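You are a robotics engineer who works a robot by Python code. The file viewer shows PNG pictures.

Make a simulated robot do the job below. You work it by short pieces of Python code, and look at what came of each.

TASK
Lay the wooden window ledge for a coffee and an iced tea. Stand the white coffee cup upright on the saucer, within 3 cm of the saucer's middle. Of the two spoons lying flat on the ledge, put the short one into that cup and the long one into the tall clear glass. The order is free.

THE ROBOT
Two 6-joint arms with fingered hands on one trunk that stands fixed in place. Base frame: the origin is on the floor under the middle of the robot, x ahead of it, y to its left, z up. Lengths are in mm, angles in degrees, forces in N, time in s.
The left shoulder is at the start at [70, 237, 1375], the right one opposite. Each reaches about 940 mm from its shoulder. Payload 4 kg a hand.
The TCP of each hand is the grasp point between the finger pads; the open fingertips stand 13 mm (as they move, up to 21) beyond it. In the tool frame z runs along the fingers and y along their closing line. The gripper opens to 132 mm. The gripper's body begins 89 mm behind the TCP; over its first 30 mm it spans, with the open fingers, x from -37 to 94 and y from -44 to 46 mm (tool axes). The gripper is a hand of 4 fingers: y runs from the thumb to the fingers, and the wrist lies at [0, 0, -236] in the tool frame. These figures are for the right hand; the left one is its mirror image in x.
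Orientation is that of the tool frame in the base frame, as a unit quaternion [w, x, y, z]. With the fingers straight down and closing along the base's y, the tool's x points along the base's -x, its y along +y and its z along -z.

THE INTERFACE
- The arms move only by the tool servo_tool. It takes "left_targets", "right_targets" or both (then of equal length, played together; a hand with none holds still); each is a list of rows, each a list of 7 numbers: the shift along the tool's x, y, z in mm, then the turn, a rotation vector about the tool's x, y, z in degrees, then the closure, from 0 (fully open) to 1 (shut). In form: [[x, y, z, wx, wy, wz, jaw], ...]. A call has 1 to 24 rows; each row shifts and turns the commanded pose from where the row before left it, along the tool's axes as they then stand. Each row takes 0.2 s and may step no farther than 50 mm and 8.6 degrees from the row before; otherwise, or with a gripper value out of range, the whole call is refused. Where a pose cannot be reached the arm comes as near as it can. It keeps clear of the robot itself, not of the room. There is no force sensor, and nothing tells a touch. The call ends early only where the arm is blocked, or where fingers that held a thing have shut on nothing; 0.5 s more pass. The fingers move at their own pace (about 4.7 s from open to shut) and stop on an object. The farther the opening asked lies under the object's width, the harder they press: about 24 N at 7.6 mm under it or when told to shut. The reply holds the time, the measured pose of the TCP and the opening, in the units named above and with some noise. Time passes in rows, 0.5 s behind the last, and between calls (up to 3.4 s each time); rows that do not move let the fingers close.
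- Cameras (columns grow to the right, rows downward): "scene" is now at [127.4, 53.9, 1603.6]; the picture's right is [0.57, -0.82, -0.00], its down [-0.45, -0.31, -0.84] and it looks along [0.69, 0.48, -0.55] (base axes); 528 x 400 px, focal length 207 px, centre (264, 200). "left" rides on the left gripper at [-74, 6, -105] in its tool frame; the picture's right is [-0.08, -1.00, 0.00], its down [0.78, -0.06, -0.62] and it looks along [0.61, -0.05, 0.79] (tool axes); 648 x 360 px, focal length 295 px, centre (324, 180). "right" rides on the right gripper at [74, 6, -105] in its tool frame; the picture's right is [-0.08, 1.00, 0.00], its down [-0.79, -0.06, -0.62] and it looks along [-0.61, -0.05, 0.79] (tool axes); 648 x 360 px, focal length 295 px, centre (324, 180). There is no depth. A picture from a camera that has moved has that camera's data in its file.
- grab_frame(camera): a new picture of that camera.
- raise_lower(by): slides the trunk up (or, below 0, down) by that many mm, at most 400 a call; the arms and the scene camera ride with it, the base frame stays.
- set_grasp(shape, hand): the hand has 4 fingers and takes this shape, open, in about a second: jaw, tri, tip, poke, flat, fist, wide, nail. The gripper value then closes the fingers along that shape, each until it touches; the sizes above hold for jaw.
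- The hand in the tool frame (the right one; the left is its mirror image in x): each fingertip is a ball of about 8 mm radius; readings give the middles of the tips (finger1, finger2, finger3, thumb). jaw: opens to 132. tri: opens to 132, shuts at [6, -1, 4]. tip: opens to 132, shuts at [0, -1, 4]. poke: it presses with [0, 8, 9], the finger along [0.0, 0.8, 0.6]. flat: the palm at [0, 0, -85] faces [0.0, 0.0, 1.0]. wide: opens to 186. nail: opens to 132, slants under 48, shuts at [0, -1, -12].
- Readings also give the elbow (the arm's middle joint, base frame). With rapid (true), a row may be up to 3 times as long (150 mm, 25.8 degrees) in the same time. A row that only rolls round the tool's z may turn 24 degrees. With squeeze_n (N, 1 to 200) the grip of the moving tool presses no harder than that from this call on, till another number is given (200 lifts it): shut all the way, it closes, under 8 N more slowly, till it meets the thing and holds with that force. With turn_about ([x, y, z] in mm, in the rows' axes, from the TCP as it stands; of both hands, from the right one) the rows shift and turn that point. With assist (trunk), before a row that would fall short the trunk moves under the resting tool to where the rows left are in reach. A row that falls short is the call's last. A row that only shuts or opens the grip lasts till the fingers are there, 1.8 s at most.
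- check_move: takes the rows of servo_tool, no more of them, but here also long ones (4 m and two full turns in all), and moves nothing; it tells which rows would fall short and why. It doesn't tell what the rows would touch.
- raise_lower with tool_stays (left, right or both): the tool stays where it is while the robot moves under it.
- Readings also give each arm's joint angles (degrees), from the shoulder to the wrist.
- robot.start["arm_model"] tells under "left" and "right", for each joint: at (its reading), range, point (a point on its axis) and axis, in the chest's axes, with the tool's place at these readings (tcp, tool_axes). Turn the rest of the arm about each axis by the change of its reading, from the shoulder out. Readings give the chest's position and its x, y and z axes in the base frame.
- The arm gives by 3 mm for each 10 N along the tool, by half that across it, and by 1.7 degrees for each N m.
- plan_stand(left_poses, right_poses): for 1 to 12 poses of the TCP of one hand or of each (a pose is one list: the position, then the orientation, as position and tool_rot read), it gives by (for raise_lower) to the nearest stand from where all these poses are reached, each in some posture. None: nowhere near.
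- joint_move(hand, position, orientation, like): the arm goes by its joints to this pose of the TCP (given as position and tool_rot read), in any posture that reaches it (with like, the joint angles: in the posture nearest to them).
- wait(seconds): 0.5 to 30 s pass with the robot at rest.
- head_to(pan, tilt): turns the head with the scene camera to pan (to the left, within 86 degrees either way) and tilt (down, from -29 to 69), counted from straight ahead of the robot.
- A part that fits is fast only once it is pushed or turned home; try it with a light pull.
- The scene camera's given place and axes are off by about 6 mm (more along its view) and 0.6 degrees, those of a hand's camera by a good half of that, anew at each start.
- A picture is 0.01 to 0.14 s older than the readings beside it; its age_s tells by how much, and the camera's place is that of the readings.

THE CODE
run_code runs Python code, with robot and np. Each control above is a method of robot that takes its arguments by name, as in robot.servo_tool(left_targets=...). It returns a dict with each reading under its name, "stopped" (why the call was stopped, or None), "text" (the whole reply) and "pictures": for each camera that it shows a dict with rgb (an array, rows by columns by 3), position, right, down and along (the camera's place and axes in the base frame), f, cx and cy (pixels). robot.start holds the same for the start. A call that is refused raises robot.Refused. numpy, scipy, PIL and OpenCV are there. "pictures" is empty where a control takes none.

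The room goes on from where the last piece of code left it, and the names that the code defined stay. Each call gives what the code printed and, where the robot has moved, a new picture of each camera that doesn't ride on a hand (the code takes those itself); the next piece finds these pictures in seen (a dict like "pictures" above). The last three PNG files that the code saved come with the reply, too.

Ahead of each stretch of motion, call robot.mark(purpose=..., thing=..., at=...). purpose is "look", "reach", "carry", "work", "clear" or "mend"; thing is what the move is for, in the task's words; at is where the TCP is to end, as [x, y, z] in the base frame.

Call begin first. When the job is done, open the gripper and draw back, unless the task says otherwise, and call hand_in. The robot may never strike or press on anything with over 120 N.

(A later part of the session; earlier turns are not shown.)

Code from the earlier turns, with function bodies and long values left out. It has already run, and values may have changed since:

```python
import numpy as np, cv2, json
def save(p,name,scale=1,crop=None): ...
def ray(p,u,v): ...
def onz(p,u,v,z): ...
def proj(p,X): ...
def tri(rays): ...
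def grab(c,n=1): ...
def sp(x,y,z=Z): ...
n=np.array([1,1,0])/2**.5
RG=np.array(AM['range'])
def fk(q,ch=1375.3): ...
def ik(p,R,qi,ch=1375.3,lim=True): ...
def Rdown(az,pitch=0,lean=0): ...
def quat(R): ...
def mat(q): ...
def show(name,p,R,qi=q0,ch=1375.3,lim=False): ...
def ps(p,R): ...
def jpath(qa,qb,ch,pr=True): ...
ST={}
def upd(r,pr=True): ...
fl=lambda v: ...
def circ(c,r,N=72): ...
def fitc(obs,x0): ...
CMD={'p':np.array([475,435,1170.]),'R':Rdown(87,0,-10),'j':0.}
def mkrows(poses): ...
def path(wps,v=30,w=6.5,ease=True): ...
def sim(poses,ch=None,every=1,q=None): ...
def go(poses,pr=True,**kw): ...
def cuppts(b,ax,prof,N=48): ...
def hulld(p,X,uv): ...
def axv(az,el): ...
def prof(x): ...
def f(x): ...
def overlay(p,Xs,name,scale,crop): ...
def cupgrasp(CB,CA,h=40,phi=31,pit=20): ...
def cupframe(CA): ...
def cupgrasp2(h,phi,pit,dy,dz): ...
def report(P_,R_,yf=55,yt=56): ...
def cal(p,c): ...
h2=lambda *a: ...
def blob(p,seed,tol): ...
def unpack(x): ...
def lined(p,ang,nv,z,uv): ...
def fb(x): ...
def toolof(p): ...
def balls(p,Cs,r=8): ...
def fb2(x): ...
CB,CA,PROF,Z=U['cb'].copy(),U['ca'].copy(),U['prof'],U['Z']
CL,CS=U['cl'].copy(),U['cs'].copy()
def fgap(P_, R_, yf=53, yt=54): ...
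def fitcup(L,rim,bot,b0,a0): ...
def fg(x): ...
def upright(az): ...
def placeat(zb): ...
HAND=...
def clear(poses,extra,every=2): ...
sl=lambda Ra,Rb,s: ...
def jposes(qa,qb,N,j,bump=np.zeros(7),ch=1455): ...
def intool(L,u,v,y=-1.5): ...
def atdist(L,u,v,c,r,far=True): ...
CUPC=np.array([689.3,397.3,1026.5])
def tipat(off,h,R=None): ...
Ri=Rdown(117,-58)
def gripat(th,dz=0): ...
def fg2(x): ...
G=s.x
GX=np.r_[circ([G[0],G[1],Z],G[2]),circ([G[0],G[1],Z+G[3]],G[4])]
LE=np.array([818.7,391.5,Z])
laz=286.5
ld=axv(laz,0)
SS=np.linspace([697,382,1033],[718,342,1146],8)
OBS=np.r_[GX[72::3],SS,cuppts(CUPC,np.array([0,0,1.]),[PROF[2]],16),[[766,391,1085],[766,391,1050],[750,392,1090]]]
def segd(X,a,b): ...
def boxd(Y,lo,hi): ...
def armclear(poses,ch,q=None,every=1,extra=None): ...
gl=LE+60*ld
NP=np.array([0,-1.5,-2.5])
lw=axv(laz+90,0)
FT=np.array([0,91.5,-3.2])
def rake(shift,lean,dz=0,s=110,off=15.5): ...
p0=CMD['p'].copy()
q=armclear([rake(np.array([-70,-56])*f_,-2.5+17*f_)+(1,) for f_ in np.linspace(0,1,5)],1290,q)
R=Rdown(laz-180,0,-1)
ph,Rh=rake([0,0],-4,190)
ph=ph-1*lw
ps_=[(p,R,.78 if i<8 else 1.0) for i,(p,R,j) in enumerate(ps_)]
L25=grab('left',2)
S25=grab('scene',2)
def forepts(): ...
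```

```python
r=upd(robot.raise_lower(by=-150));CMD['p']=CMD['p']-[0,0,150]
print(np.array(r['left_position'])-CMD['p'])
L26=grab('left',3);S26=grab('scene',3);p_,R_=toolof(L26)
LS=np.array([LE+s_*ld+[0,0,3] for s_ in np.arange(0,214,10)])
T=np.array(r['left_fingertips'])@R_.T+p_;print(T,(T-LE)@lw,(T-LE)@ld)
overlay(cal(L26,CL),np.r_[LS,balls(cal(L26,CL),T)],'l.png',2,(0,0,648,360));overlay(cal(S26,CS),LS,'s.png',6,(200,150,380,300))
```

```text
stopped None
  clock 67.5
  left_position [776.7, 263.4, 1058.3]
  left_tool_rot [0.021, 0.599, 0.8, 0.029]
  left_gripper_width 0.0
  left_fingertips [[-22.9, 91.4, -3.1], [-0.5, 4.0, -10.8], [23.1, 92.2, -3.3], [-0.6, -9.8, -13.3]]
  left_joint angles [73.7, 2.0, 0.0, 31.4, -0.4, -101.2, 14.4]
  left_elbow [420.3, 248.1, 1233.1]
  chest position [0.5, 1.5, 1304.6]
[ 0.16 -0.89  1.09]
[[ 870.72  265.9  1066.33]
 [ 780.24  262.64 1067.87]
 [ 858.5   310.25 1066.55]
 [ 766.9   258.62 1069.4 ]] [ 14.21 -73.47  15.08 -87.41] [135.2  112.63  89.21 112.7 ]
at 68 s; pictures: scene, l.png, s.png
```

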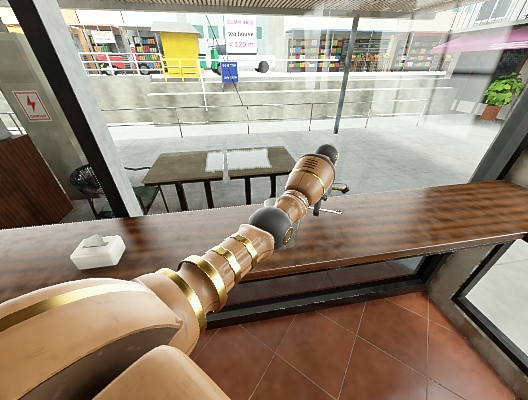

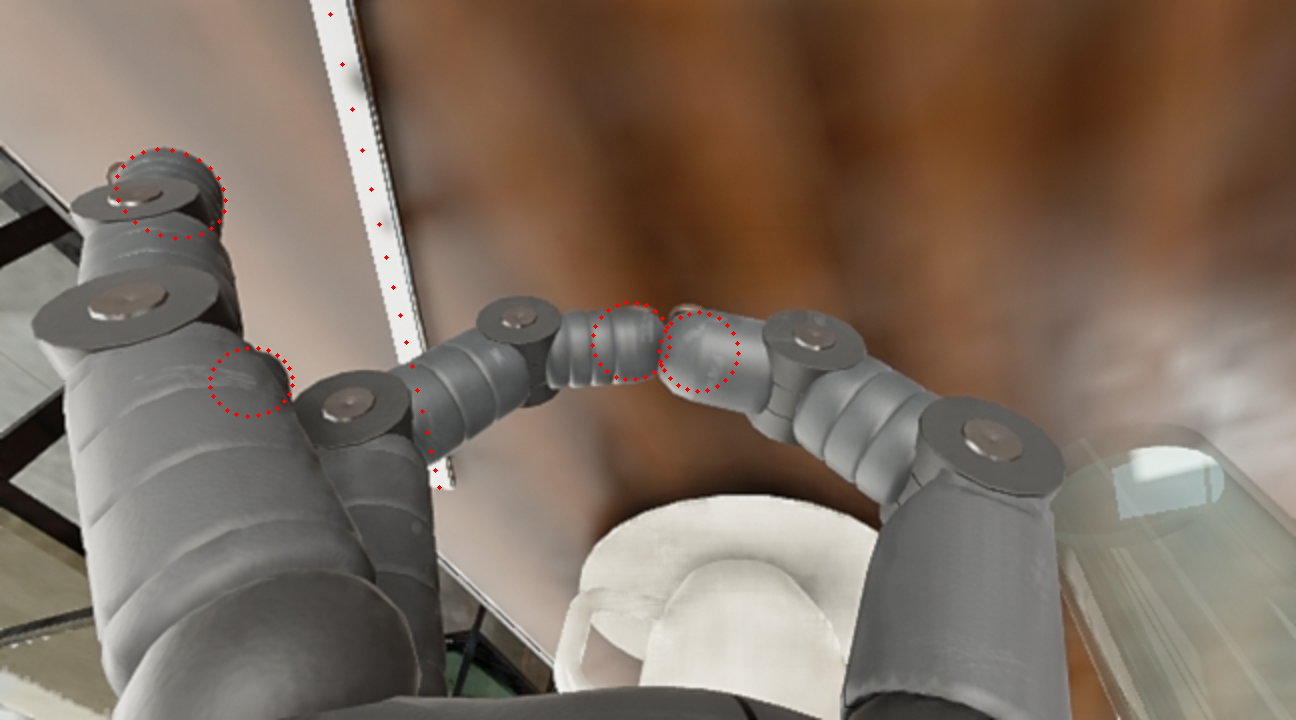

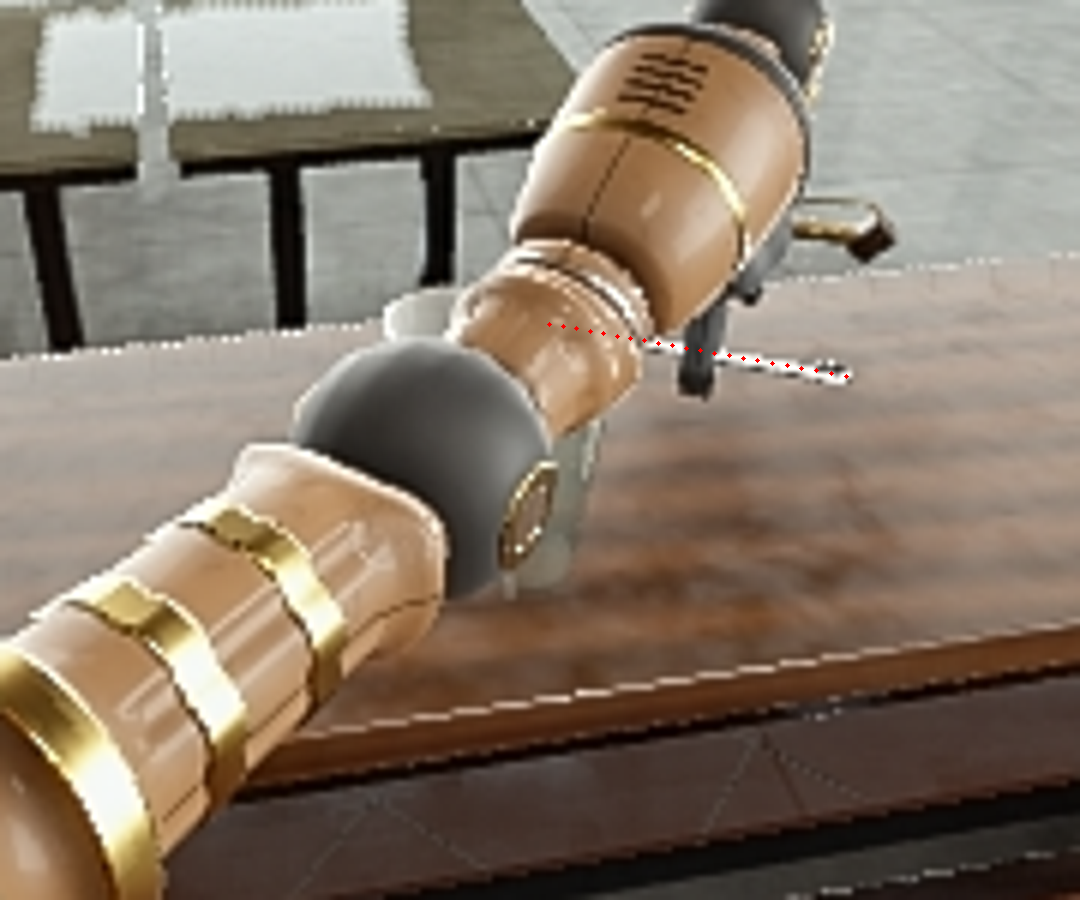

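```python
ps_=[rake([0,0],l,dz,off=15.5)+(1,) for l,dz in [(-3.7,32),(-3.2,18),(-2.8,7),(-2.5,2),(-2.3,0)]]
SH=np.array([-71,-56])
def rk(f_): return rake(SH*f_,-2.3+15.3*f_,-0.5)+(1,)
ps2=[rk(f_) for f_ in (.04,.1,.19,.29,.39)]
armclear(ps_+ps2+[rk(.7),rk(1)],1305,every=2)
t=robot.check_move(left_targets=mkrows(ps_+ps2+[rk(.7),rk(1)]))['text'];print(t)
if t.startswith('every'):
    r=go(ps_)
    robot.mark(purpose='work',thing='long spoon',at=fl(rk(1)[0]))
    r=go(ps2)
    L27=grab('left',1);S27=grab('scene',1);p_,R_=toolof(L27)
    T=np.array(r['left_fingertips'])@R_.T+p_;print(T)
    overlay(cal(L27,CL),np.r_[LS,balls(cal(L27,CL),T)],'l.png',2,(0,0,648,360));overlay(cal(S27,CS),LS,'s.png',6,(200,150,380,300))
```

```text
0 [ 777.  265. 1050.] [ 74.   2.   0.  29.  -0. -99.  15.] e0.0 fore 37 hand 51 n 850 zmin 1062 el [ 423.  249. 1239.]  
2 [ 777.  265. 1026.] [ 75.   2.   0.  23.  -0. -96.  14.] e0.0 fore 28 hand 51 n 850 zmin 1037 el [ 424.  249. 1244.]  
4 [ 777.  265. 1020.] [ 77.   2.   0.  19.  -0. -94.  14.] e0.0 fore 30 hand 51 n 850 zmin 1029 el [ 425.  250. 1253.]  
6 [ 770.  259. 1022.] [ 76.   2.   0.  22.   0. -97.  15.] e0.0 fore 27 hand 54 n 841 zmin 1028 el [ 424.  248. 1246.]  
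8 [ 756.  248. 1027.] [  74.    1.    0.   25.    1. -102.   16.] e0.0 fore 24 hand 61 n 824 zmin 1027 el [ 423.  244. 1237.]  
10 [ 728.  225. 1037.] [  72.   -0.    0.   30.    3. -111.   17.] e0.0 fore 24 hand 59 n 787 zmin 1025 el [ 421.  236. 1227.]  
11 [ 708.  209. 1044.] [  72.   -1.    0.   32.    4. -116.   19.] e0.0 fore 25 hand 52 n 760 zmin 1024 el [ 420.  230. 1222.]  BAD
left hand would fall short: row 12 (row 12: joint 5 at its end (1 is at the shoulder); short by 5.0 mm and 0.0 degrees; the last pose is in reach with the trunk moved by 50.0 mm; with assist the robot looks for a place from which the rows are in reach)
left fingertips at the last pose, as now bent (base frame): [[800.0, 212.0, 1026.0], [714.0, 211.0, 1053.0], [788.0, 257.0, 1026.0], [701.0, 207.0, 1058.0]]
at 68 s; pictures: scene
```

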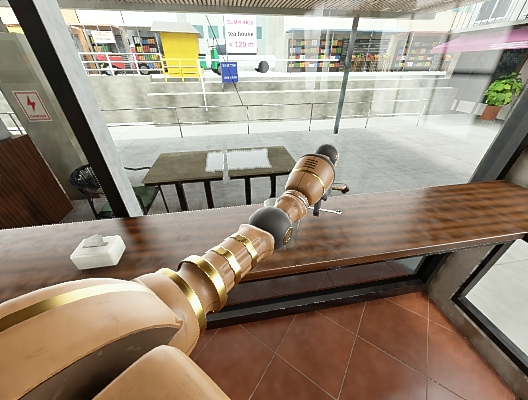

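```python
SH=np.array([-69,-55])
def rk(f_): return rake(SH*f_,-2.3+16.2*f_,-0.5)+(1,)
ps2=[rk(f_) for f_ in (.04,.1,.19,.29,.39)]
armclear(ps_+ps2+[rk(.7),rk(1)],1305,every=2)
t=robot.check_move(left_targets=mkrows(ps_+ps2+[rk(.7),rk(1)]))['text'];print(t)
if t.startswith('every'):
    r=go(ps_)
    robot.mark(purpose='work',thing='long spoon',at=fl(rk(1)[0]))
    r=go(ps2)
    L27=grab('left',1);S27=grab('scene',1);p_,R_=toolof(L27)
    T=np.array(r['left_fingertips'])@R_.T+p_;print(T)
    overlay(cal(L27,CL),np.r_[LS,balls(cal(L27,CL),T)],'l.png',2,(0,0,648,360));overlay(cal(S27,CS),LS,'s.png',6,(200,150,380,300))
```

```text
0 [ 777.  265. 1050.] [ 74.   2.   0.  29.  -0. -99.  15.] e0.0 fore 37 hand 51 n 850 zmin 1062 el [ 423.  249. 1239.]  
2 [ 777.  265. 1026.] [ 75.   2.   0.  23.  -0. -96.  14.] e0.0 fore 28 hand 51 n 850 zmin 1037 el [ 424.  249. 1244.]  
4 [ 777.  265. 1020.] [ 77.   2.   0.  19.  -0. -94.  14.] e0.0 fore 30 hand 51 n 850 zmin 1029 el [ 425.  250. 1253.]  
6 [ 770.  259. 1022.] [ 76.   2.   0.  21.   0. -96.  15.] e0.0 fore 29 hand 54 n 841 zmin 1028 el [ 425.  248. 1249.]  
8 [ 757.  248. 1027.] [  75.    1.    0.   23.    1. -101.   15.] e0.0 fore 28 hand 61 n 824 zmin 1027 el [ 424.  244. 1244.]  
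10 [ 729.  226. 1038.] [  74.    0.    0.   26.    3. -109.   17.] e0.0 fore 30 hand 60 n 788 zmin 1025 el [ 423.  237. 1240.]  
11 [ 710.  210. 1045.] [  74.   -1.    0.   27.    4. -114.   19.] e0.0 fore 34 hand 54 n 762 zmin 1023 el [ 423.  231. 1239.]  
every row is in reach
left fingertips at the last pose, as now bent (base frame): [[802.0, 213.0, 1026.0], [716.0, 212.0, 1054.0], [790.0, 258.0, 1026.0], [704.0, 208.0, 1060.0]]
stopped None
  clock 69.1
  left_position [777.4, 265.5, 1020.4]
  left_tool_rot [0.011, 0.6, 0.8, 0.017]
  left_gripper_width 0.0
  left_fingertips [[-22.9, 91.4, -3.1], [-0.5, 4.0, -10.8], [23.1, 92.2, -3.3], [-0.6, -9.8, -13.3]]
  left_joint angles [76.5, 1.9, 0.0, 19.3, -0.3, -93.5, 14.4]
  left_elbow [424.9, 251.2, 1252.6]
  chest position [0.1, 1.7, 1304.6]
 err [0.13 1.   0.48] [-0.01  0.15  0.24]
stopped None
  clock 70.8
  left_position [751.4, 242.8, 1029.0]
  left_tool_rot [-0.021, 0.597, 0.801, -0.026]
  left_gripper_width 0.0
  left_fingertips [[-23.2, 91.9, -4.1], [-0.5, 4.0, -10.8], [22.4, 93.8, -4.2], [-0.6, -9.8, -13.3]]
  left_joint angles [74.7, 0.9, 0.0, 24.6, 1.3, -103.1, 15.8]
  left_elbow [424.2, 242.0, 1238.7]
  chest position [1.0, 1.5, 1304.6]
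 err [ 1.24 -0.19 -0.51] [-0.19  0.14 -0.11]
[[ 846.31  245.98 1026.01]
 [ 756.2   242.87 1038.58]
 [ 835.15  290.23 1026.03]
 [ 743.19  238.89 1041.99]]
at 71 s; pictures: scene, l.png, s.png
```

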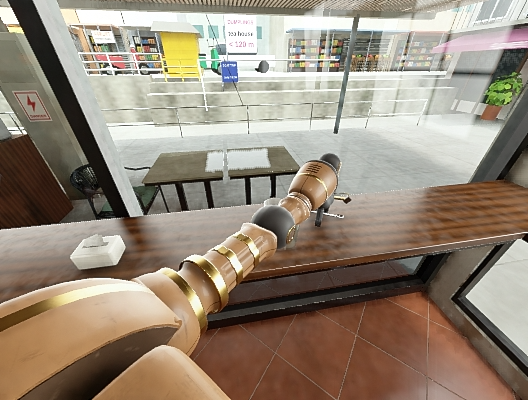

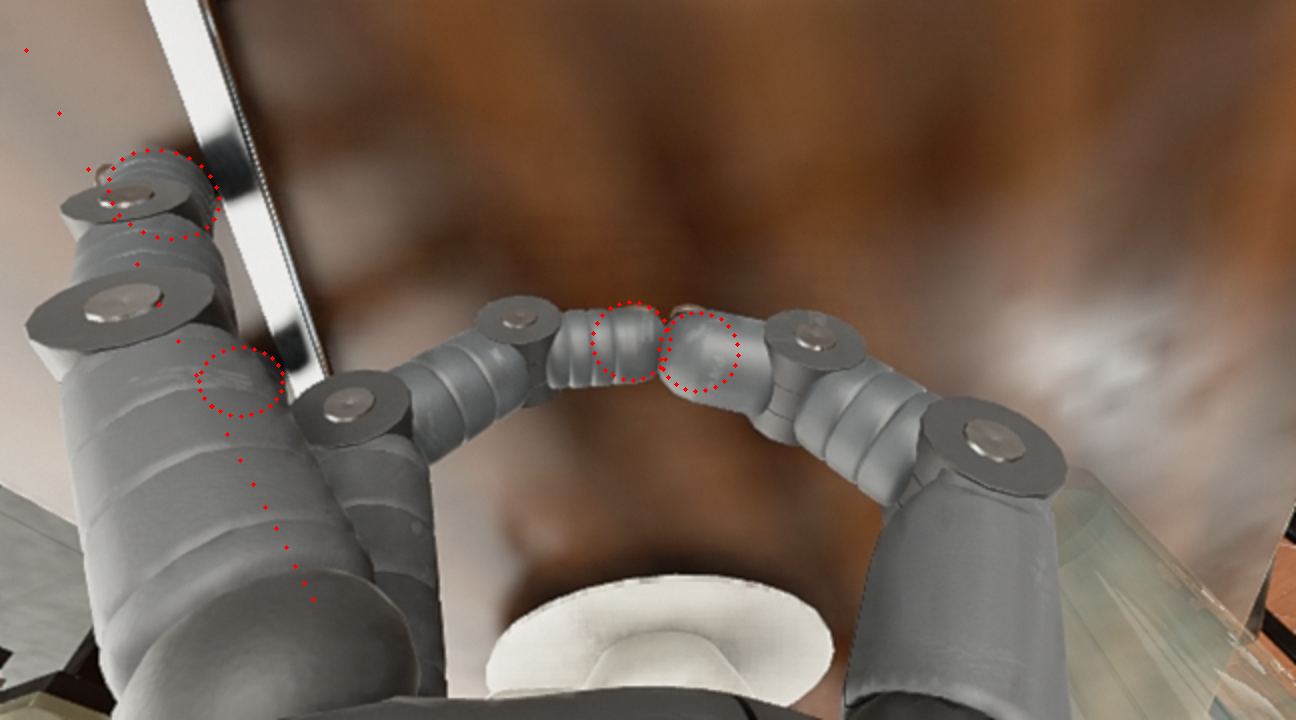

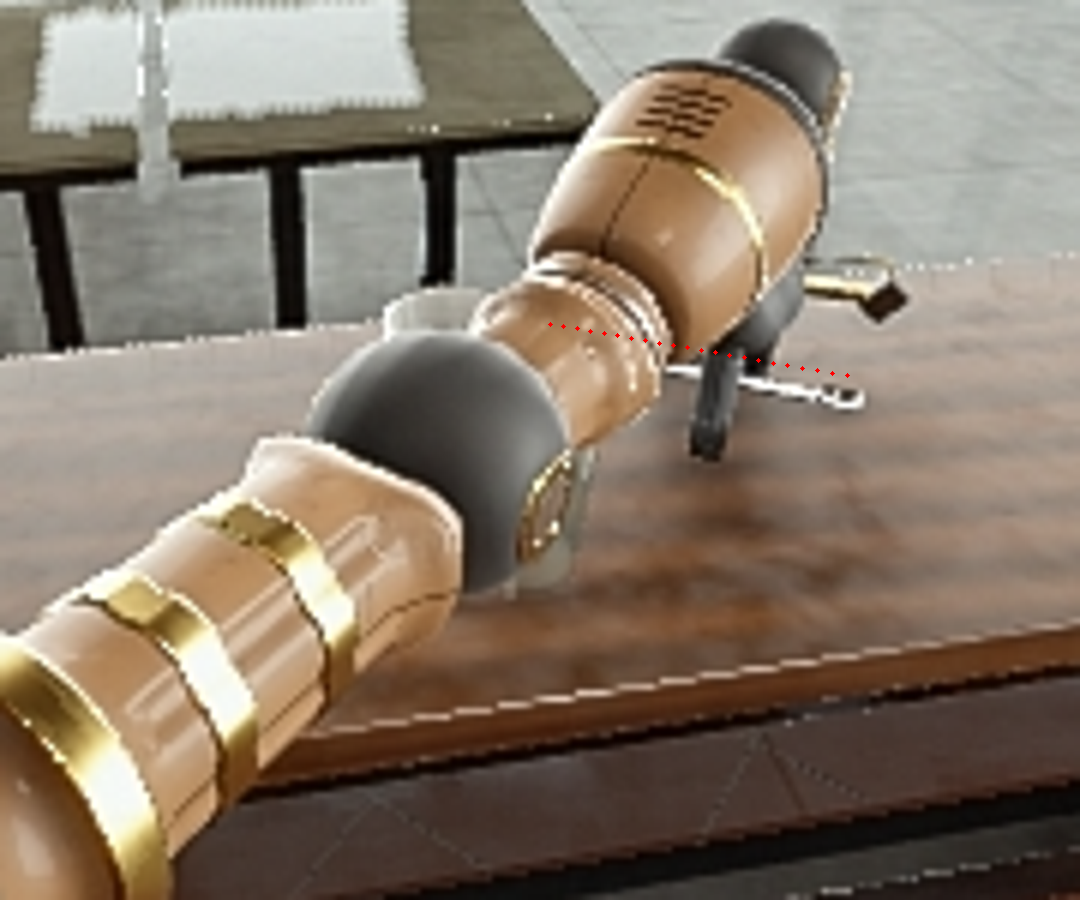

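```python
def rk(f_): return rake(SH*f_,-2.3+16.2*f_+1.0*max(f_-.4,0),-0.5)+(1,)
ps2=[rk(f_) for f_ in (.45,.56,.68,.8,.92,1.02,1.07)]
gl=LE+np.r_[SH*1.07,0]+5*lw+62*ld;print(gl)
sv=dict(CMD);CMD['p'],CMD['R'],CMD['j']=ps2[-1]
pa,Ra=rake(SH*1.03,14,14)
Rl=Rdown(laz-180,0,-1.5)
ps3=path([(pa,Ra,1),([740,240,1058],Rdown(laz-180,0,6),1),(gl+[0,0,30]-Rl@NP,Rl,1)],v=16,w=4);CMD.update(sv)
ps3=[(p,R,1 if i<2 else .82) for i,(p,R,j) in enumerate(ps3)]
armclear(ps2+ps3,1305,every=2)
t=robot.check_move(left_targets=mkrows(ps2+ps3))['text'];print(t)
if t.startswith('every'):
    r=go(ps2,pr=False)
    robot.mark(purpose='reach',thing='long spoon',at=fl(gl-Rl@NP))
    r=go(ps3)
    L28=grab('left',1);S28=grab('scene',1)
    save(L28,'l.png',2);save(S28,'s.png',6,(200,150,380,300))
```

```text
[ 767.27  274.62 1018.79]
0 [ 746.  240. 1031.] [  75.    1.    0.   24.    2. -104.   16.] e0.0 fore 29 hand 64 n 810 zmin 1026 el [ 424.  241. 1242.]  
2 [ 731.  227. 1037.] [  75.    0.    0.   24.    3. -108.   17.] e0.0 fore 33 hand 60 n 790 zmin 1025 el [ 424.  237. 1244.]  
4 [ 715.  214. 1044.] [  76.   -1.    0.   24.    4. -112.   18.] e0.0 fore 37 hand 56 n 769 zmin 1024 el [ 425.  233. 1247.]  
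6 [ 706.  206. 1048.] [  76.   -1.    0.   23.    5. -114.   19.] e0.0 fore 40 hand 54 n 759 zmin 1023 el [ 425.  230. 1250.]  
7 [ 707.  207. 1057.] [  75.   -1.    0.   27.    5. -116.   19.] e0.0 fore 41 hand 54 n 758 zmin 1034 el [ 424.  230. 1243.]  BAD
8 [ 712.  213. 1060.] [  73.   -1.    0.   31.    4. -116.   19.] e0.0 fore 39 hand 54 n 766 zmin 1041 el [ 422.  231. 1233.]  BAD
10 [ 736.  236. 1058.] [  75.    1.    0.   28.    2. -110.   17.] e0.0 fore 43 hand 56 n 801 zmin 1050 el [ 424.  241. 1244.]  
12 [ 756.  258. 1054.] [  75.    2.    0.   28.    1. -105.   15.] e0.0 fore 42 hand 51 n 830 zmin 1055 el [ 424.  249. 1244.]  
14 [ 769.  275. 1046.] [  75.    3.    0.   28.    0. -101.   14.] e0.0 fore 37 hand 39 n 851 zmin 1054 el [ 423.  256. 1240.]  
every row is in reach
left fingertips at the last pose, as now bent (base frame): [[864.0, 279.0, 1052.0], [773.0, 276.0, 1057.0], [852.0, 323.0, 1052.0], [759.0, 272.0, 1058.0]]
 err [ 1.11 -1.42 -0.77] [-0.09 -0.05 -0.08]
stopped None
  clock 74.5
  left_position [768.2, 274.8, 1046.1]
  left_tool_rot [0.006, 0.599, 0.801, 0.009]
  left_gripper_width 21.9
  left_fingertips [[-22.7, 102.9, -11.8], [0.0, 19.9, -11.3], [22.6, 103.3, -11.4], [-0.1, -22.1, -12.1]]
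  left_joint angles [74.6, 3.0, 0.0, 27.8, 0.4, -101.2, 13.6]
  left_elbow [421.9, 255.9, 1238.0]
  chest position [-0.3, -0.7, 1306.9]
 err [-0.57 -0.27 -0.23] [0.26 0.07 0.08]
at 75 s; pictures: scene, l.png, s.png
```

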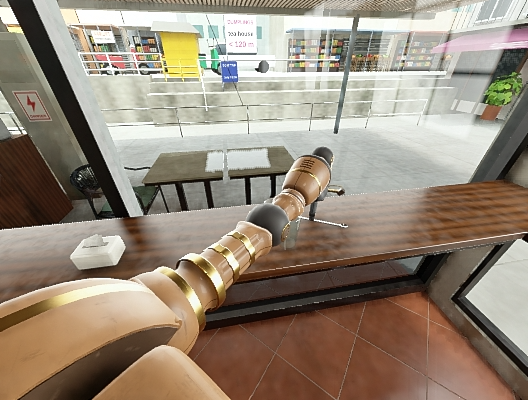

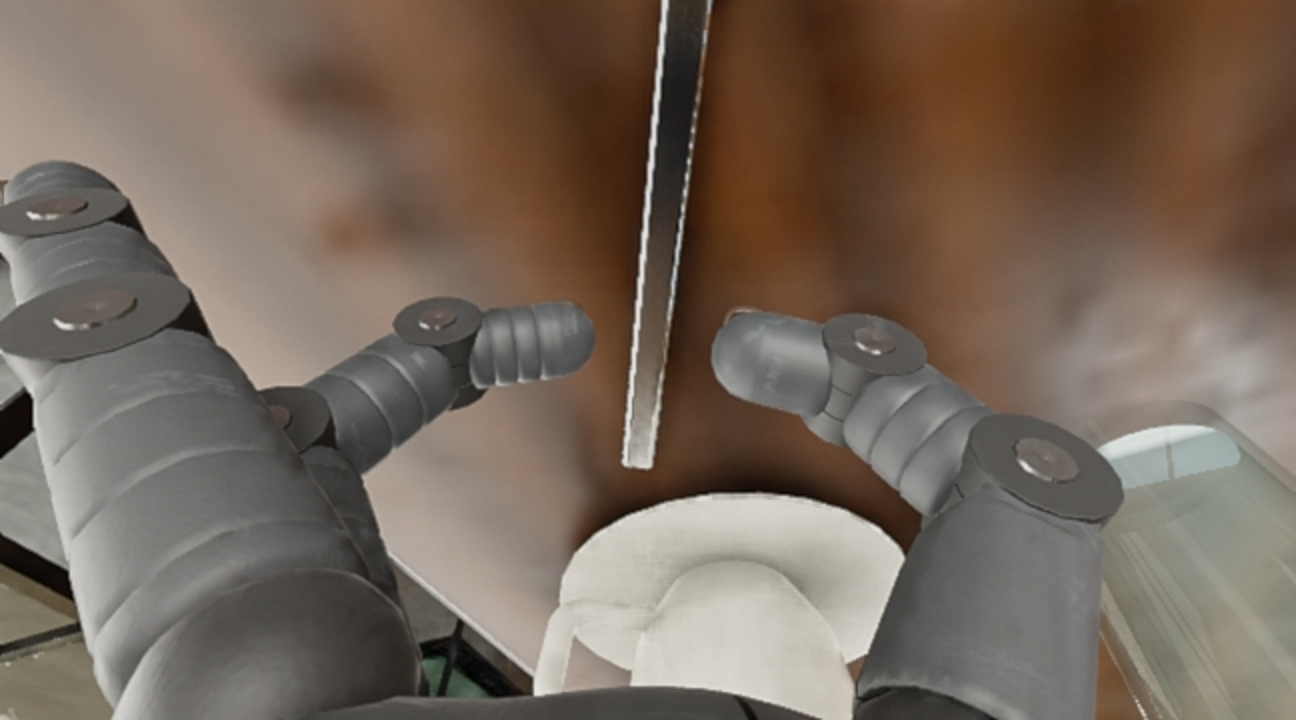

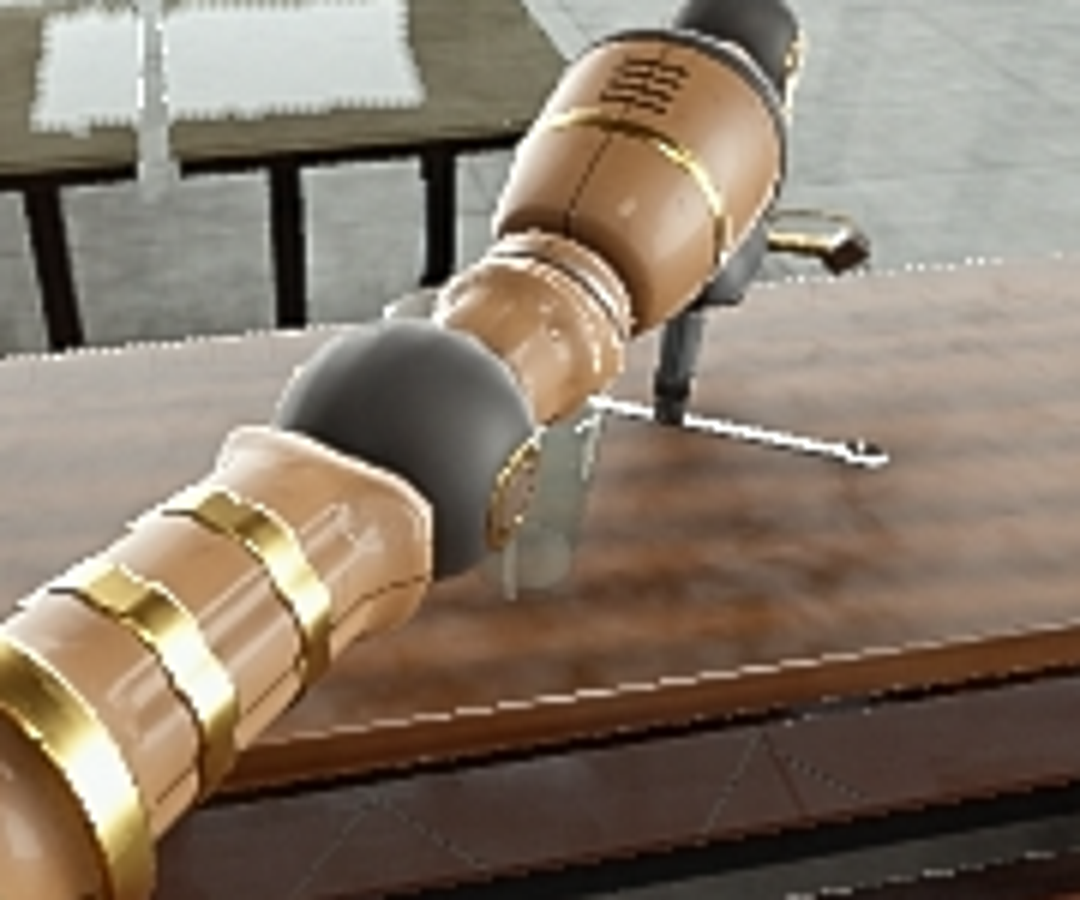

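```python
L28=grab('left',5);c28=cal(L28,CL);p_,R_=toolof(L28)
e_=onz(c28,637/2,468/2,Z+3);m_=onz(c28,688/2,2/2,Z+3);ld2=(m_-e_)/np.linalg.norm(m_-e_);laz2=np.degrees(np.arctan2(ld2[1],ld2[0]))%360
print(e_,m_,laz2,p_-CMD['p'])
gl=e_+70*ld2;gl[2]=Z
Rl=Rdown(laz2-180,0,-0.7);pl=np.r_[(gl-Rl@NP)[:2],1014.9];print(pl)
q=armclear([(pl,Rl,1)],1305)
TL=np.array([-143,-1.5,-8.])
sv=dict(CMD);CMD['p'],CMD['R'],CMD['j']=pl+[0,0,27],Rdown(laz2-183,6,-1),1
def cplan():
    return path([([757,258,1075],Rdown(92,21),1),([738,235,1115],Rdown(76,40),1),([715,215,1155],Rdown(58,60),1),([685,215,1235],Rdown(40,75),1),([640,250,1305],Rdown(20,80),1),([G[0]+2,G[1],1312],Rdown(5,80),1)],v=26,w=7)
ps4=cplan()
q=armclear(ps4,1305,q,extra=TL)
armclear([(np.array([G[0]+2,G[1],z]),Rdown(5,80),1) for z in (1270,1220,1170)],1305,q,extra=TL)
CMD.update(sv)
print(len(ps4),robot.check_move(left_targets=mkrows([(pl,Rl,1)]+ps4[1::2]+[ps4[-1],(np.array([G[0]+2,G[1],1170]),Rdown(5,80),1)]))['text'])
```

```text
[ 746.11  347.3  1021.79] [ 782.32  217.27 1021.79] 285.5646233384593 [-0.15 -2.04 -0.62]
[ 766.36  280.28 1014.9 ]
0 [ 766.  280. 1015.] [ 74.   4.   0.  24.   1. -97.  12.] e0.0 fore 19 hand 32 n 853 zmin 1021 el [ 422.  259. 1234.]  
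0 [ 765.  276. 1048.] [  77.    0.    0.   23.   -9. -101.    9.] e0.0 fore 43 hand 48 n 845 zmin 1050 el [ 426.  238. 1253.] [ 790.  135. 1034.] 
1 [ 761.  267. 1061.] [  76.   -2.    0.   26.  -16. -103.    6.] e0.0 fore 50 hand 60 n 833 zmin 1059 el [ 425.  221. 1250.] [ 776.  127. 1033.] 
2 [ 758.  259. 1074.] [  75.   -5.    0.   29.  -22. -105.    2.] e0.0 fore 60 hand 58 n 820 zmin 1067 el [ 423.  205. 1244.] [ 762.  122. 1031.] 
3 [ 753.  252. 1085.] [  71.   -8.    0.   37.  -30. -108.   -4.] e0.0 fore 65 hand 54 n 806 zmin 1076 el [ 416.  188. 1220.] [ 747.  120. 1031.] 
4 [ 748.  245. 1097.] [  67.  -10.    0.   45.  -37. -109.  -10.] e0.0 fore 73 hand 49 n 791 zmin 1085 el [ 407.  172. 1198.] [ 733.  119. 1030.] 
5 [ 742.  239. 1108.] [  64.  -13.    0.   51.  -45. -109.  -17.] e0.0 fore 86 hand 43 n 775 zmin 1093 el [ 397.  155. 1179.] [ 718.  122. 1029.] 
6 [ 736.  233. 1118.] [  60.  -16.    0.   58.  -53. -107.  -24.] e0.0 fore 101 hand 38 n 758 zmin 1101 el [ 383.  139. 1159.] [ 705.  125. 1029.] 
7 [ 731.  226. 1128.] [  55.  -19.    0.   65.  -60. -103.  -30.] e0.0 fore 119 hand 34 n 740 zmin 1108 el [ 366.  121. 1138.] [ 695.  129. 1029.] 
8 [ 725.  220. 1137.] [ 51. -22.   0.  72. -66. -98. -35.] e0.0 fore 138 hand 32 n 721 zmin 1116 el [ 347.  103. 1119.] [ 685.  134. 1029.] 
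9 [ 719.  216. 1148.] [ 46. -25.   0.  78. -71. -92. -41.] e0.0 fore 153 hand 29 n 703 zmin 1118 el [ 326.   86. 1103.] [ 676.  143. 1032.] BAD
10 [ 711.  215. 1163.] [ 42. -27.   0.  85. -75. -85. -47.] e0.0 fore 164 hand 25 n 686 zmin 1123 el [ 305.   71. 1089.] [ 669.  155. 1041.] BAD
11 [ 703.  215. 1187.] [ 38. -30.   0.  93. -76. -78. -54.] e0.0 fore 179 hand 35 n 667 zmin 1136 el [ 285.   57. 1080.] [ 662.  166. 1059.] BAD
12 [ 694.  215. 1214.] [ 35. -33.   0. 100. -75. -71. -62.] e0.0 fore 200 hand 59 n 648 zmin 1153 el [ 267.   43. 1076.] [ 655.  177. 1081.] BAD
13 [ 684.  215. 1238.] [ 32. -35.   0. 107. -71. -64. -70.] e0.0 fore 206 hand 82 n 628 zmin 1169 el [ 251.   31. 1073.] [ 648.  188. 1102.] BAD
14 [ 672.  220. 1262.] [ 31. -35.   0. 114. -62. -64. -81.] e0.0 fore 210 hand 92 n 612 zmin 1191 el [ 250.   31. 1071.] [ 638.  199. 1125.] BAD
15 [ 660.  232. 1286.] [ 32. -32.   0. 120. -52. -67. -90.] e0.0 fore 206 hand 91 n 611 zmin 1212 el [ 258.   47. 1065.] [ 626.  215. 1148.] BAD
16 [ 645.  245. 1302.] [ 33. -26.   0. 127. -40. -74. -96.] e0.0 fore 184 hand 94 n 618 zmin 1225 el [ 271.   81. 1051.] [ 613.  234. 1163.] BAD
17 [ 629.  259. 1308.] [ 33. -15.   0. 132. -25. -82. -96.] e0.0 fore 167 hand 96 n 626 zmin 1230 el [ 285.  143. 1032.] [ 597.  252. 1169.] 
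18 [ 609.  277. 1312.] [ 33.   2.   0. 137.  -7. -91. -87.] e0.0 fore 153 hand 105 n 635 zmin 1233 el [ 290.  252. 1021.] [ 577.  273. 1172.] 
19 [ 599.  286. 1312.] [ 32.  14.   0. 139.   5. -91. -79.] e0.0 fore 163 hand 111 n 639 zmin 1234 el [ 280.  324. 1026.] [ 566.  285. 1173.] 
0 [ 599.  286. 1270.] [ 23.  14.   0. 140.   3. -84. -77.] e0.0 fore 171 hand 81 n 639 zmin 1192 el [237. 326. 999.] [ 566.  285. 1131.] 
1 [ 599.  286. 1220.] [ 14.  14.   0. 139.   1. -74. -77.] e0.0 fore 184 hand 42 n 639 zmin 1142 el [185. 324. 976.] [ 566.  285. 1081.] 
2 [ 599.  286. 1170.] [  6.  13.   0. 137.  -1. -64. -76.] e0.0 fore 164 hand 4 n 639 zmin 1092 el [137. 318. 961.] [ 566.  285. 1031.] 
20 left hand would fall short: row 6, 7, 8, 9, 10, 11, 12, 13 (row 6: the arm would meet the robot's body; short by 23.0 mm and 13.0 degrees; another posture of the arm reaches the last pose; with assist the robot looks for a place from which the rows are in reach)
left fingertips at the last pose, as now bent (base frame): [[592.0, 182.0, 1149.0], [590.0, 266.0, 1171.0], [600.0, 183.0, 1194.0], [586.0, 307.0, 1172.0]]
at 75 s; pictures: scene
```

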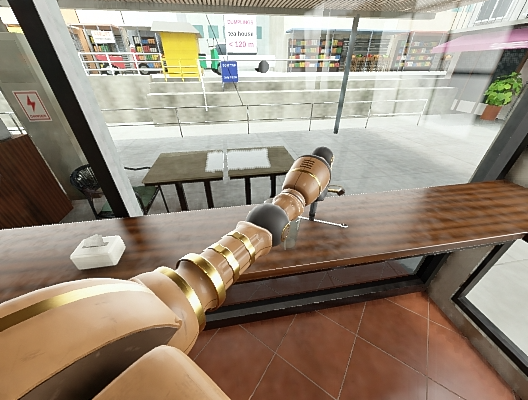

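```python
sv=dict(CMD);CMD['p'],CMD['R'],CMD['j']=pl+[0,-3,27],Rdown(laz2-184,6,-1),1
def cplan():
    return path([([768,258,1068],Rdown(84,18),1),([775,240,1098],Rdown(58,32),1),([785,236,1130],Rdown(34,50),1),([785,240,1165],Rdown(21,70),1),([745,255,1250],Rdown(14,80),1),([665,275,1312],Rdown(8,82),1),([G[0]+20,G[1]+2,1315],Rdown(5,82),1)],v=28,w=7.5)
ps4=cplan()
q=armclear(ps4,1305,extra=TL)
CMD.update(sv)
print(len(ps4),robot.check_move(left_targets=mkrows([(pl,Rl,1)]+ps4[1::2]+[ps4[-1],(np.array([G[0]+2,G[1],1170]),Rdown(5,82),1)]))['text'])
```

```text
0 [ 766.  273. 1047.] [  76.    0.    0.   24.   -8. -100.    7.] e0.0 fore 41 hand 48 n 843 zmin 1049 el [ 425.  238. 1251.] [ 786.  132. 1034.] 
1 [ 767.  266. 1056.] [  76.   -2.    0.   26.  -13. -101.    1.] e0.0 fore 46 hand 57 n 833 zmin 1056 el [ 425.  226. 1248.] [ 771.  125. 1033.] 
2 [ 768.  260. 1065.] [  75.   -4.    0.   29.  -18. -102.   -4.] e0.0 fore 51 hand 62 n 822 zmin 1061 el [ 423.  213. 1242.] [ 757.  121. 1032.] 
3 [ 769.  254. 1073.] [  72.   -5.    0.   35.  -23. -104.  -11.] e0.0 fore 52 hand 63 n 811 zmin 1067 el [ 418.  202. 1223.] [ 743.  120. 1031.] 
4 [ 770.  249. 1081.] [  68.   -7.    0.   43.  -27. -104.  -18.] e0.0 fore 54 hand 64 n 798 zmin 1074 el [ 412.  192. 1203.] [ 731.  121. 1030.] 
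5 [ 772.  244. 1088.] [  65.   -9.    0.   49.  -31. -103.  -26.] e0.0 fore 57 hand 65 n 784 zmin 1079 el [ 405.  183. 1186.] [ 720.  124. 1030.] 
6 [ 774.  241. 1096.] [  63.  -10.    0.   54.  -34. -102.  -33.] e0.0 fore 61 hand 64 n 771 zmin 1083 el [ 397.  175. 1170.] [ 710.  131. 1029.] 
7 [ 777.  239. 1103.] [ 59. -11.   0.  61. -37. -99. -40.] e0.0 fore 66 hand 60 n 759 zmin 1089 el [ 387.  167. 1151.] [ 704.  141. 1028.] 
8 [ 780.  238. 1111.] [ 55. -12.   0.  67. -39. -96. -47.] e0.0 fore 70 hand 55 n 747 zmin 1095 el [ 376.  161. 1132.] [ 703.  152. 1026.] 
9 [ 783.  237. 1118.] [ 52. -13.   0.  73. -39. -91. -53.] e0.0 fore 72 hand 51 n 735 zmin 1101 el [ 365.  157. 1115.] [ 702.  164. 1025.] 
10 [ 785.  236. 1127.] [ 49. -13.   0.  79. -39. -87. -60.] e0.0 fore 73 hand 49 n 723 zmin 1106 el [ 353.  155. 1099.] [ 703.  178. 1025.] 
11 [ 785.  236. 1136.] [ 45. -14.   0.  84. -39. -81. -64.] e0.0 fore 73 hand 49 n 711 zmin 1113 el [ 338.  153. 1081.] [ 707.  190. 1025.] 
12 [ 785.  237. 1146.] [ 41. -14.   0.  89. -38. -75. -68.] e0.0 fore 70 hand 48 n 712 zmin 1109 el [ 323.  152. 1064.] [ 716.  202. 1025.] 
13 [ 785.  239. 1157.] [ 38. -13.   0.  94. -35. -68. -72.] e0.0 fore 66 hand 45 n 716 zmin 1107 el [ 309.  156. 1049.] [ 726.  214. 1029.] 
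14 [ 784.  241. 1173.] [ 36. -12.   0.  97. -32. -64. -75.] e0.0 fore 68 hand 44 n 719 zmin 1113 el [ 301.  162. 1040.] [ 733.  224. 1040.] 
15 [ 775.  245. 1198.] [ 36. -11.   0. 101. -29. -63. -78.] e0.0 fore 69 hand 43 n 717 zmin 1131 el [ 300.  168. 1037.] [ 730.  232. 1063.] 
16 [ 760.  250. 1226.] [ 35. -10.   0. 106. -25. -64. -82.] e0.0 fore 72 hand 33 n 713 zmin 1154 el [ 298.  176. 1034.] [ 722.  240. 1089.] 
17 [ 745.  255. 1250.] [ 34.  -8.   0. 110. -21. -65. -84.] e0.0 fore 80 hand 33 n 707 zmin 1172 el [ 296.  186. 1031.] [ 713.  249. 1111.] 
18 [ 727.  260. 1272.] [ 35.  -6.   0. 115. -18. -69. -86.] e0.0 fore 91 hand 47 n 700 zmin 1193 el [ 300.  198. 1032.] [ 696.  255. 1132.] 
19 [ 706.  265. 1292.] [ 36.  -4.   0. 119. -14. -74. -87.] e0.0 fore 103 hand 66 n 691 zmin 1212 el [ 303.  212. 1033.] [ 676.  261. 1152.] 
20 [ 682.  271. 1307.] [ 36.  -1.   0. 124. -10. -78. -87.] e0.0 fore 114 hand 80 n 681 zmin 1226 el [ 303.  231. 1032.] [ 653.  268. 1167.] 
21 [ 657.  277. 1313.] [ 34.   3.   0. 129.  -5. -82. -86.] e0.0 fore 126 hand 85 n 670 zmin 1231 el [ 297.  258. 1028.] [ 630.  275. 1172.] 
22 [ 631.  284. 1315.] [ 33.  10.   0. 134.   0. -85. -82.] e0.0 fore 142 hand 93 n 659 zmin 1233 el [ 287.  296. 1025.] [ 603.  283. 1174.] 
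23 [ 617.  288. 1315.] [ 32.  14.   0. 136.   4. -86. -79.] e0.0 fore 154 hand 99 n 653 zmin 1233 el [ 279.  321. 1025.] [ 589.  287. 1175.] 
24 every row is in reach
left fingertips at the last pose, as now bent (base frame): [[593.0, 182.0, 1149.0], [590.0, 265.0, 1171.0], [600.0, 183.0, 1194.0], [586.0, 307.0, 1171.0]]
at 75 s; pictures: scene
```

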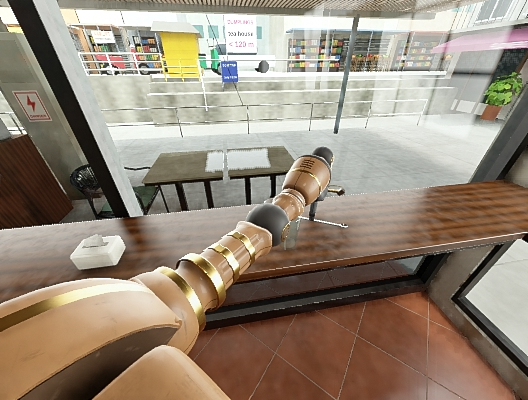

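```python
pl=pl+[0.6,0.2,0]
r=go([(np.r_[pl[:2],z],Rl,.82) for z in (1040,1031,1023,1019,1016.5,1015)])
L29=grab('left',1);save(L29,'l.png',4,(170,40,490,290))
```

```text
stopped None
  clock 76.2
  left_position [767.5, 279.9, 1017.8]
  left_tool_rot [0.003, 0.604, 0.797, 0.002]
  left_gripper_width 23.4
  left_fingertips [[-22.7, 102.9, -11.8], [-1.1, 19.1, -11.4], [22.6, 103.3, -11.4], [-0.6, -22.6, -13.1]]
  left_joint angles [74.6, 3.6, 0.0, 22.8, 1.0, -96.9, 12.2]
  left_elbow [418.6, 259.9, 1239.8]
  chest position [-0.4, -1.0, 1306.9]
 err [ 0.54 -0.58  2.8 ] [ 0.31 -0.13 -0.12]
at 76 s; pictures: scene, l.png
```

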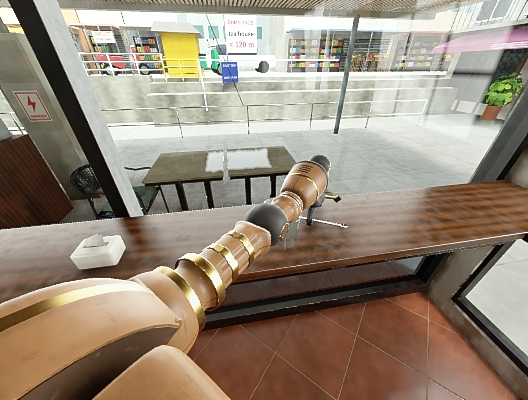

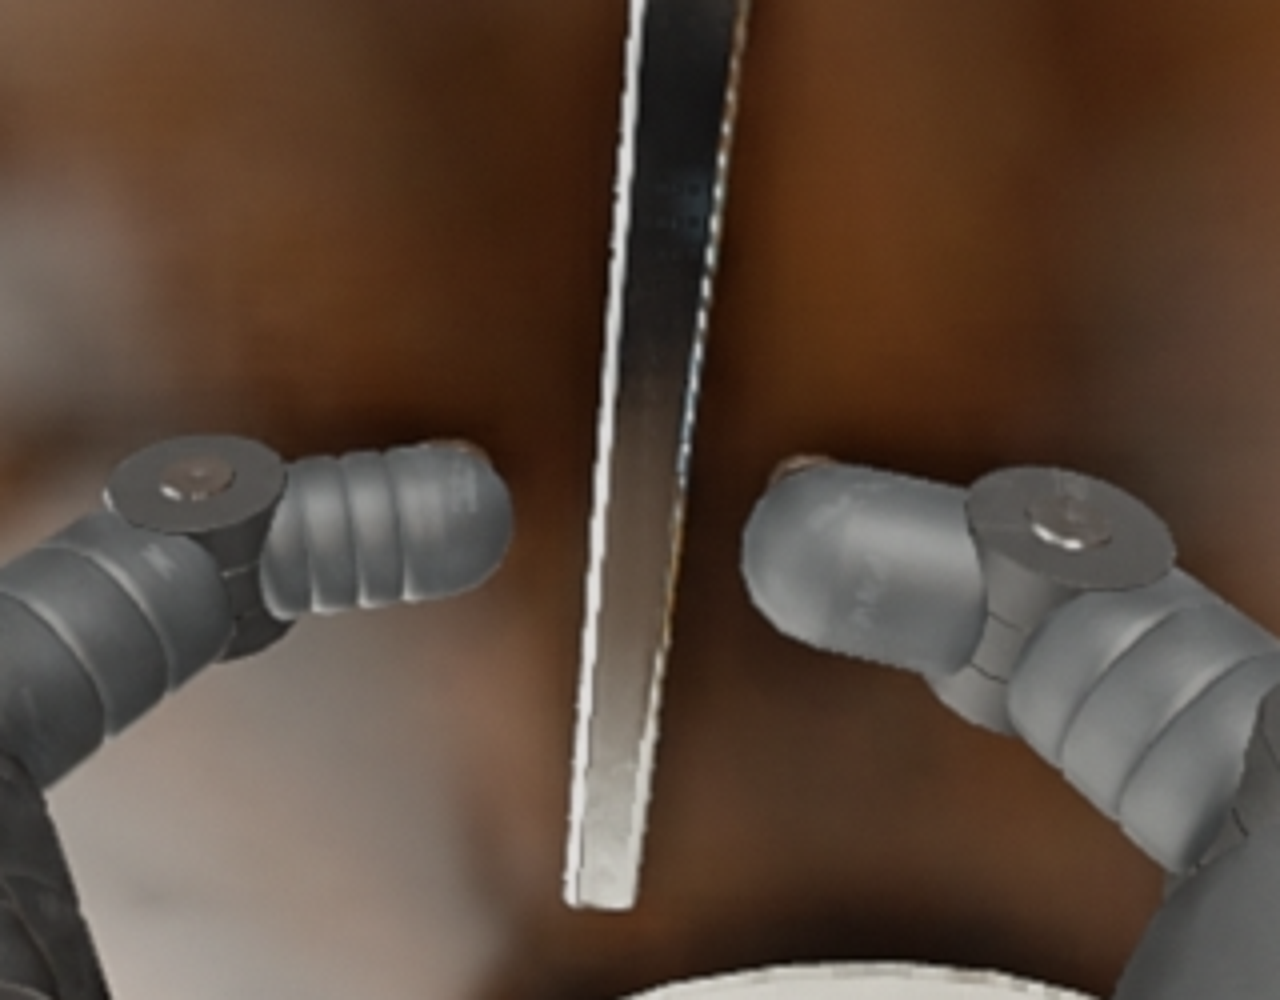

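```python
p=np.r_[pl[:2],1015.0]
r=go([(p,Rl,1.0)],squeeze_n=5)
L30=grab('left',1);save(L30,'l0.png',3,(170,40,490,290))
ft=r['left_fingertips'];gapf=ft[1][1]-ft[3][1];print(gapf)
if 18.5<gapf<25.5:
    robot.mark(purpose='carry',thing='long spoon',at=[float(G[0]),float(G[1]),1170])
    r=go([(np.r_[pl[:2],1019],Rl,1),(np.r_[pl[:2],1026],Rdown(laz2-180,1,-.7),1),(np.r_[pl[:2],1034]+[0,-1,0],Rdown(laz2-181,3.5,-.7),1),(np.r_[pl[:2],1042]+[0,-3,0],Rdown(laz2-183,6,-.7),1)])
    L31=grab('left',1);save(L31,'l.png',3,(170,40,490,290));S31=grab('scene',1);save(S31,'s.png',8,(260,170,380,260))
```

```text
stopped None
  clock 78.0
  left_position [768.8, 281.0, 1017.2]
  left_tool_rot [0.009, 0.604, 0.797, 0.008]
  left_gripper_width 5.3
  left_fingertips [[-22.8, 96.6, -6.9], [0.1, 7.7, -12.5], [22.6, 96.5, -7.1], [0.9, -14.2, -13.2]]
  left_joint angles [73.4, 3.6, 0.0, 25.3, 0.9, -97.3, 12.3]
  left_elbow [422.5, 261.8, 1232.4]
  chest position [-0.8, -1.0, 1306.9]
 err [1.84 0.52 2.2 ] [-0.65 -0.27 -0.12]
21.9
stopped None
  clock 79.4
  left_position [766.4, 278.6, 1041.8]
  left_tool_rot [-0.036, 0.624, 0.78, 0.036]
  left_gripper_width 3.5
  left_fingertips [[-23.4, 82.7, 2.3], [-0.2, 8.5, -10.9], [23.3, 83.3, 0.5], [0.9, -14.2, -13.2]]
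  left_joint angles [78.9, 1.3, 0.0, 17.9, -5.6, -97.4, 10.6]
  left_elbow [428.7, 244.6, 1268.2]
  chest position [-1.3, -0.5, 1306.0]
 err [-0.56  1.12 -0.2 ] [ 0.06 -0.2  -0.08]
at 79 s; pictures: scene, l0.png, l.png, s.png
```

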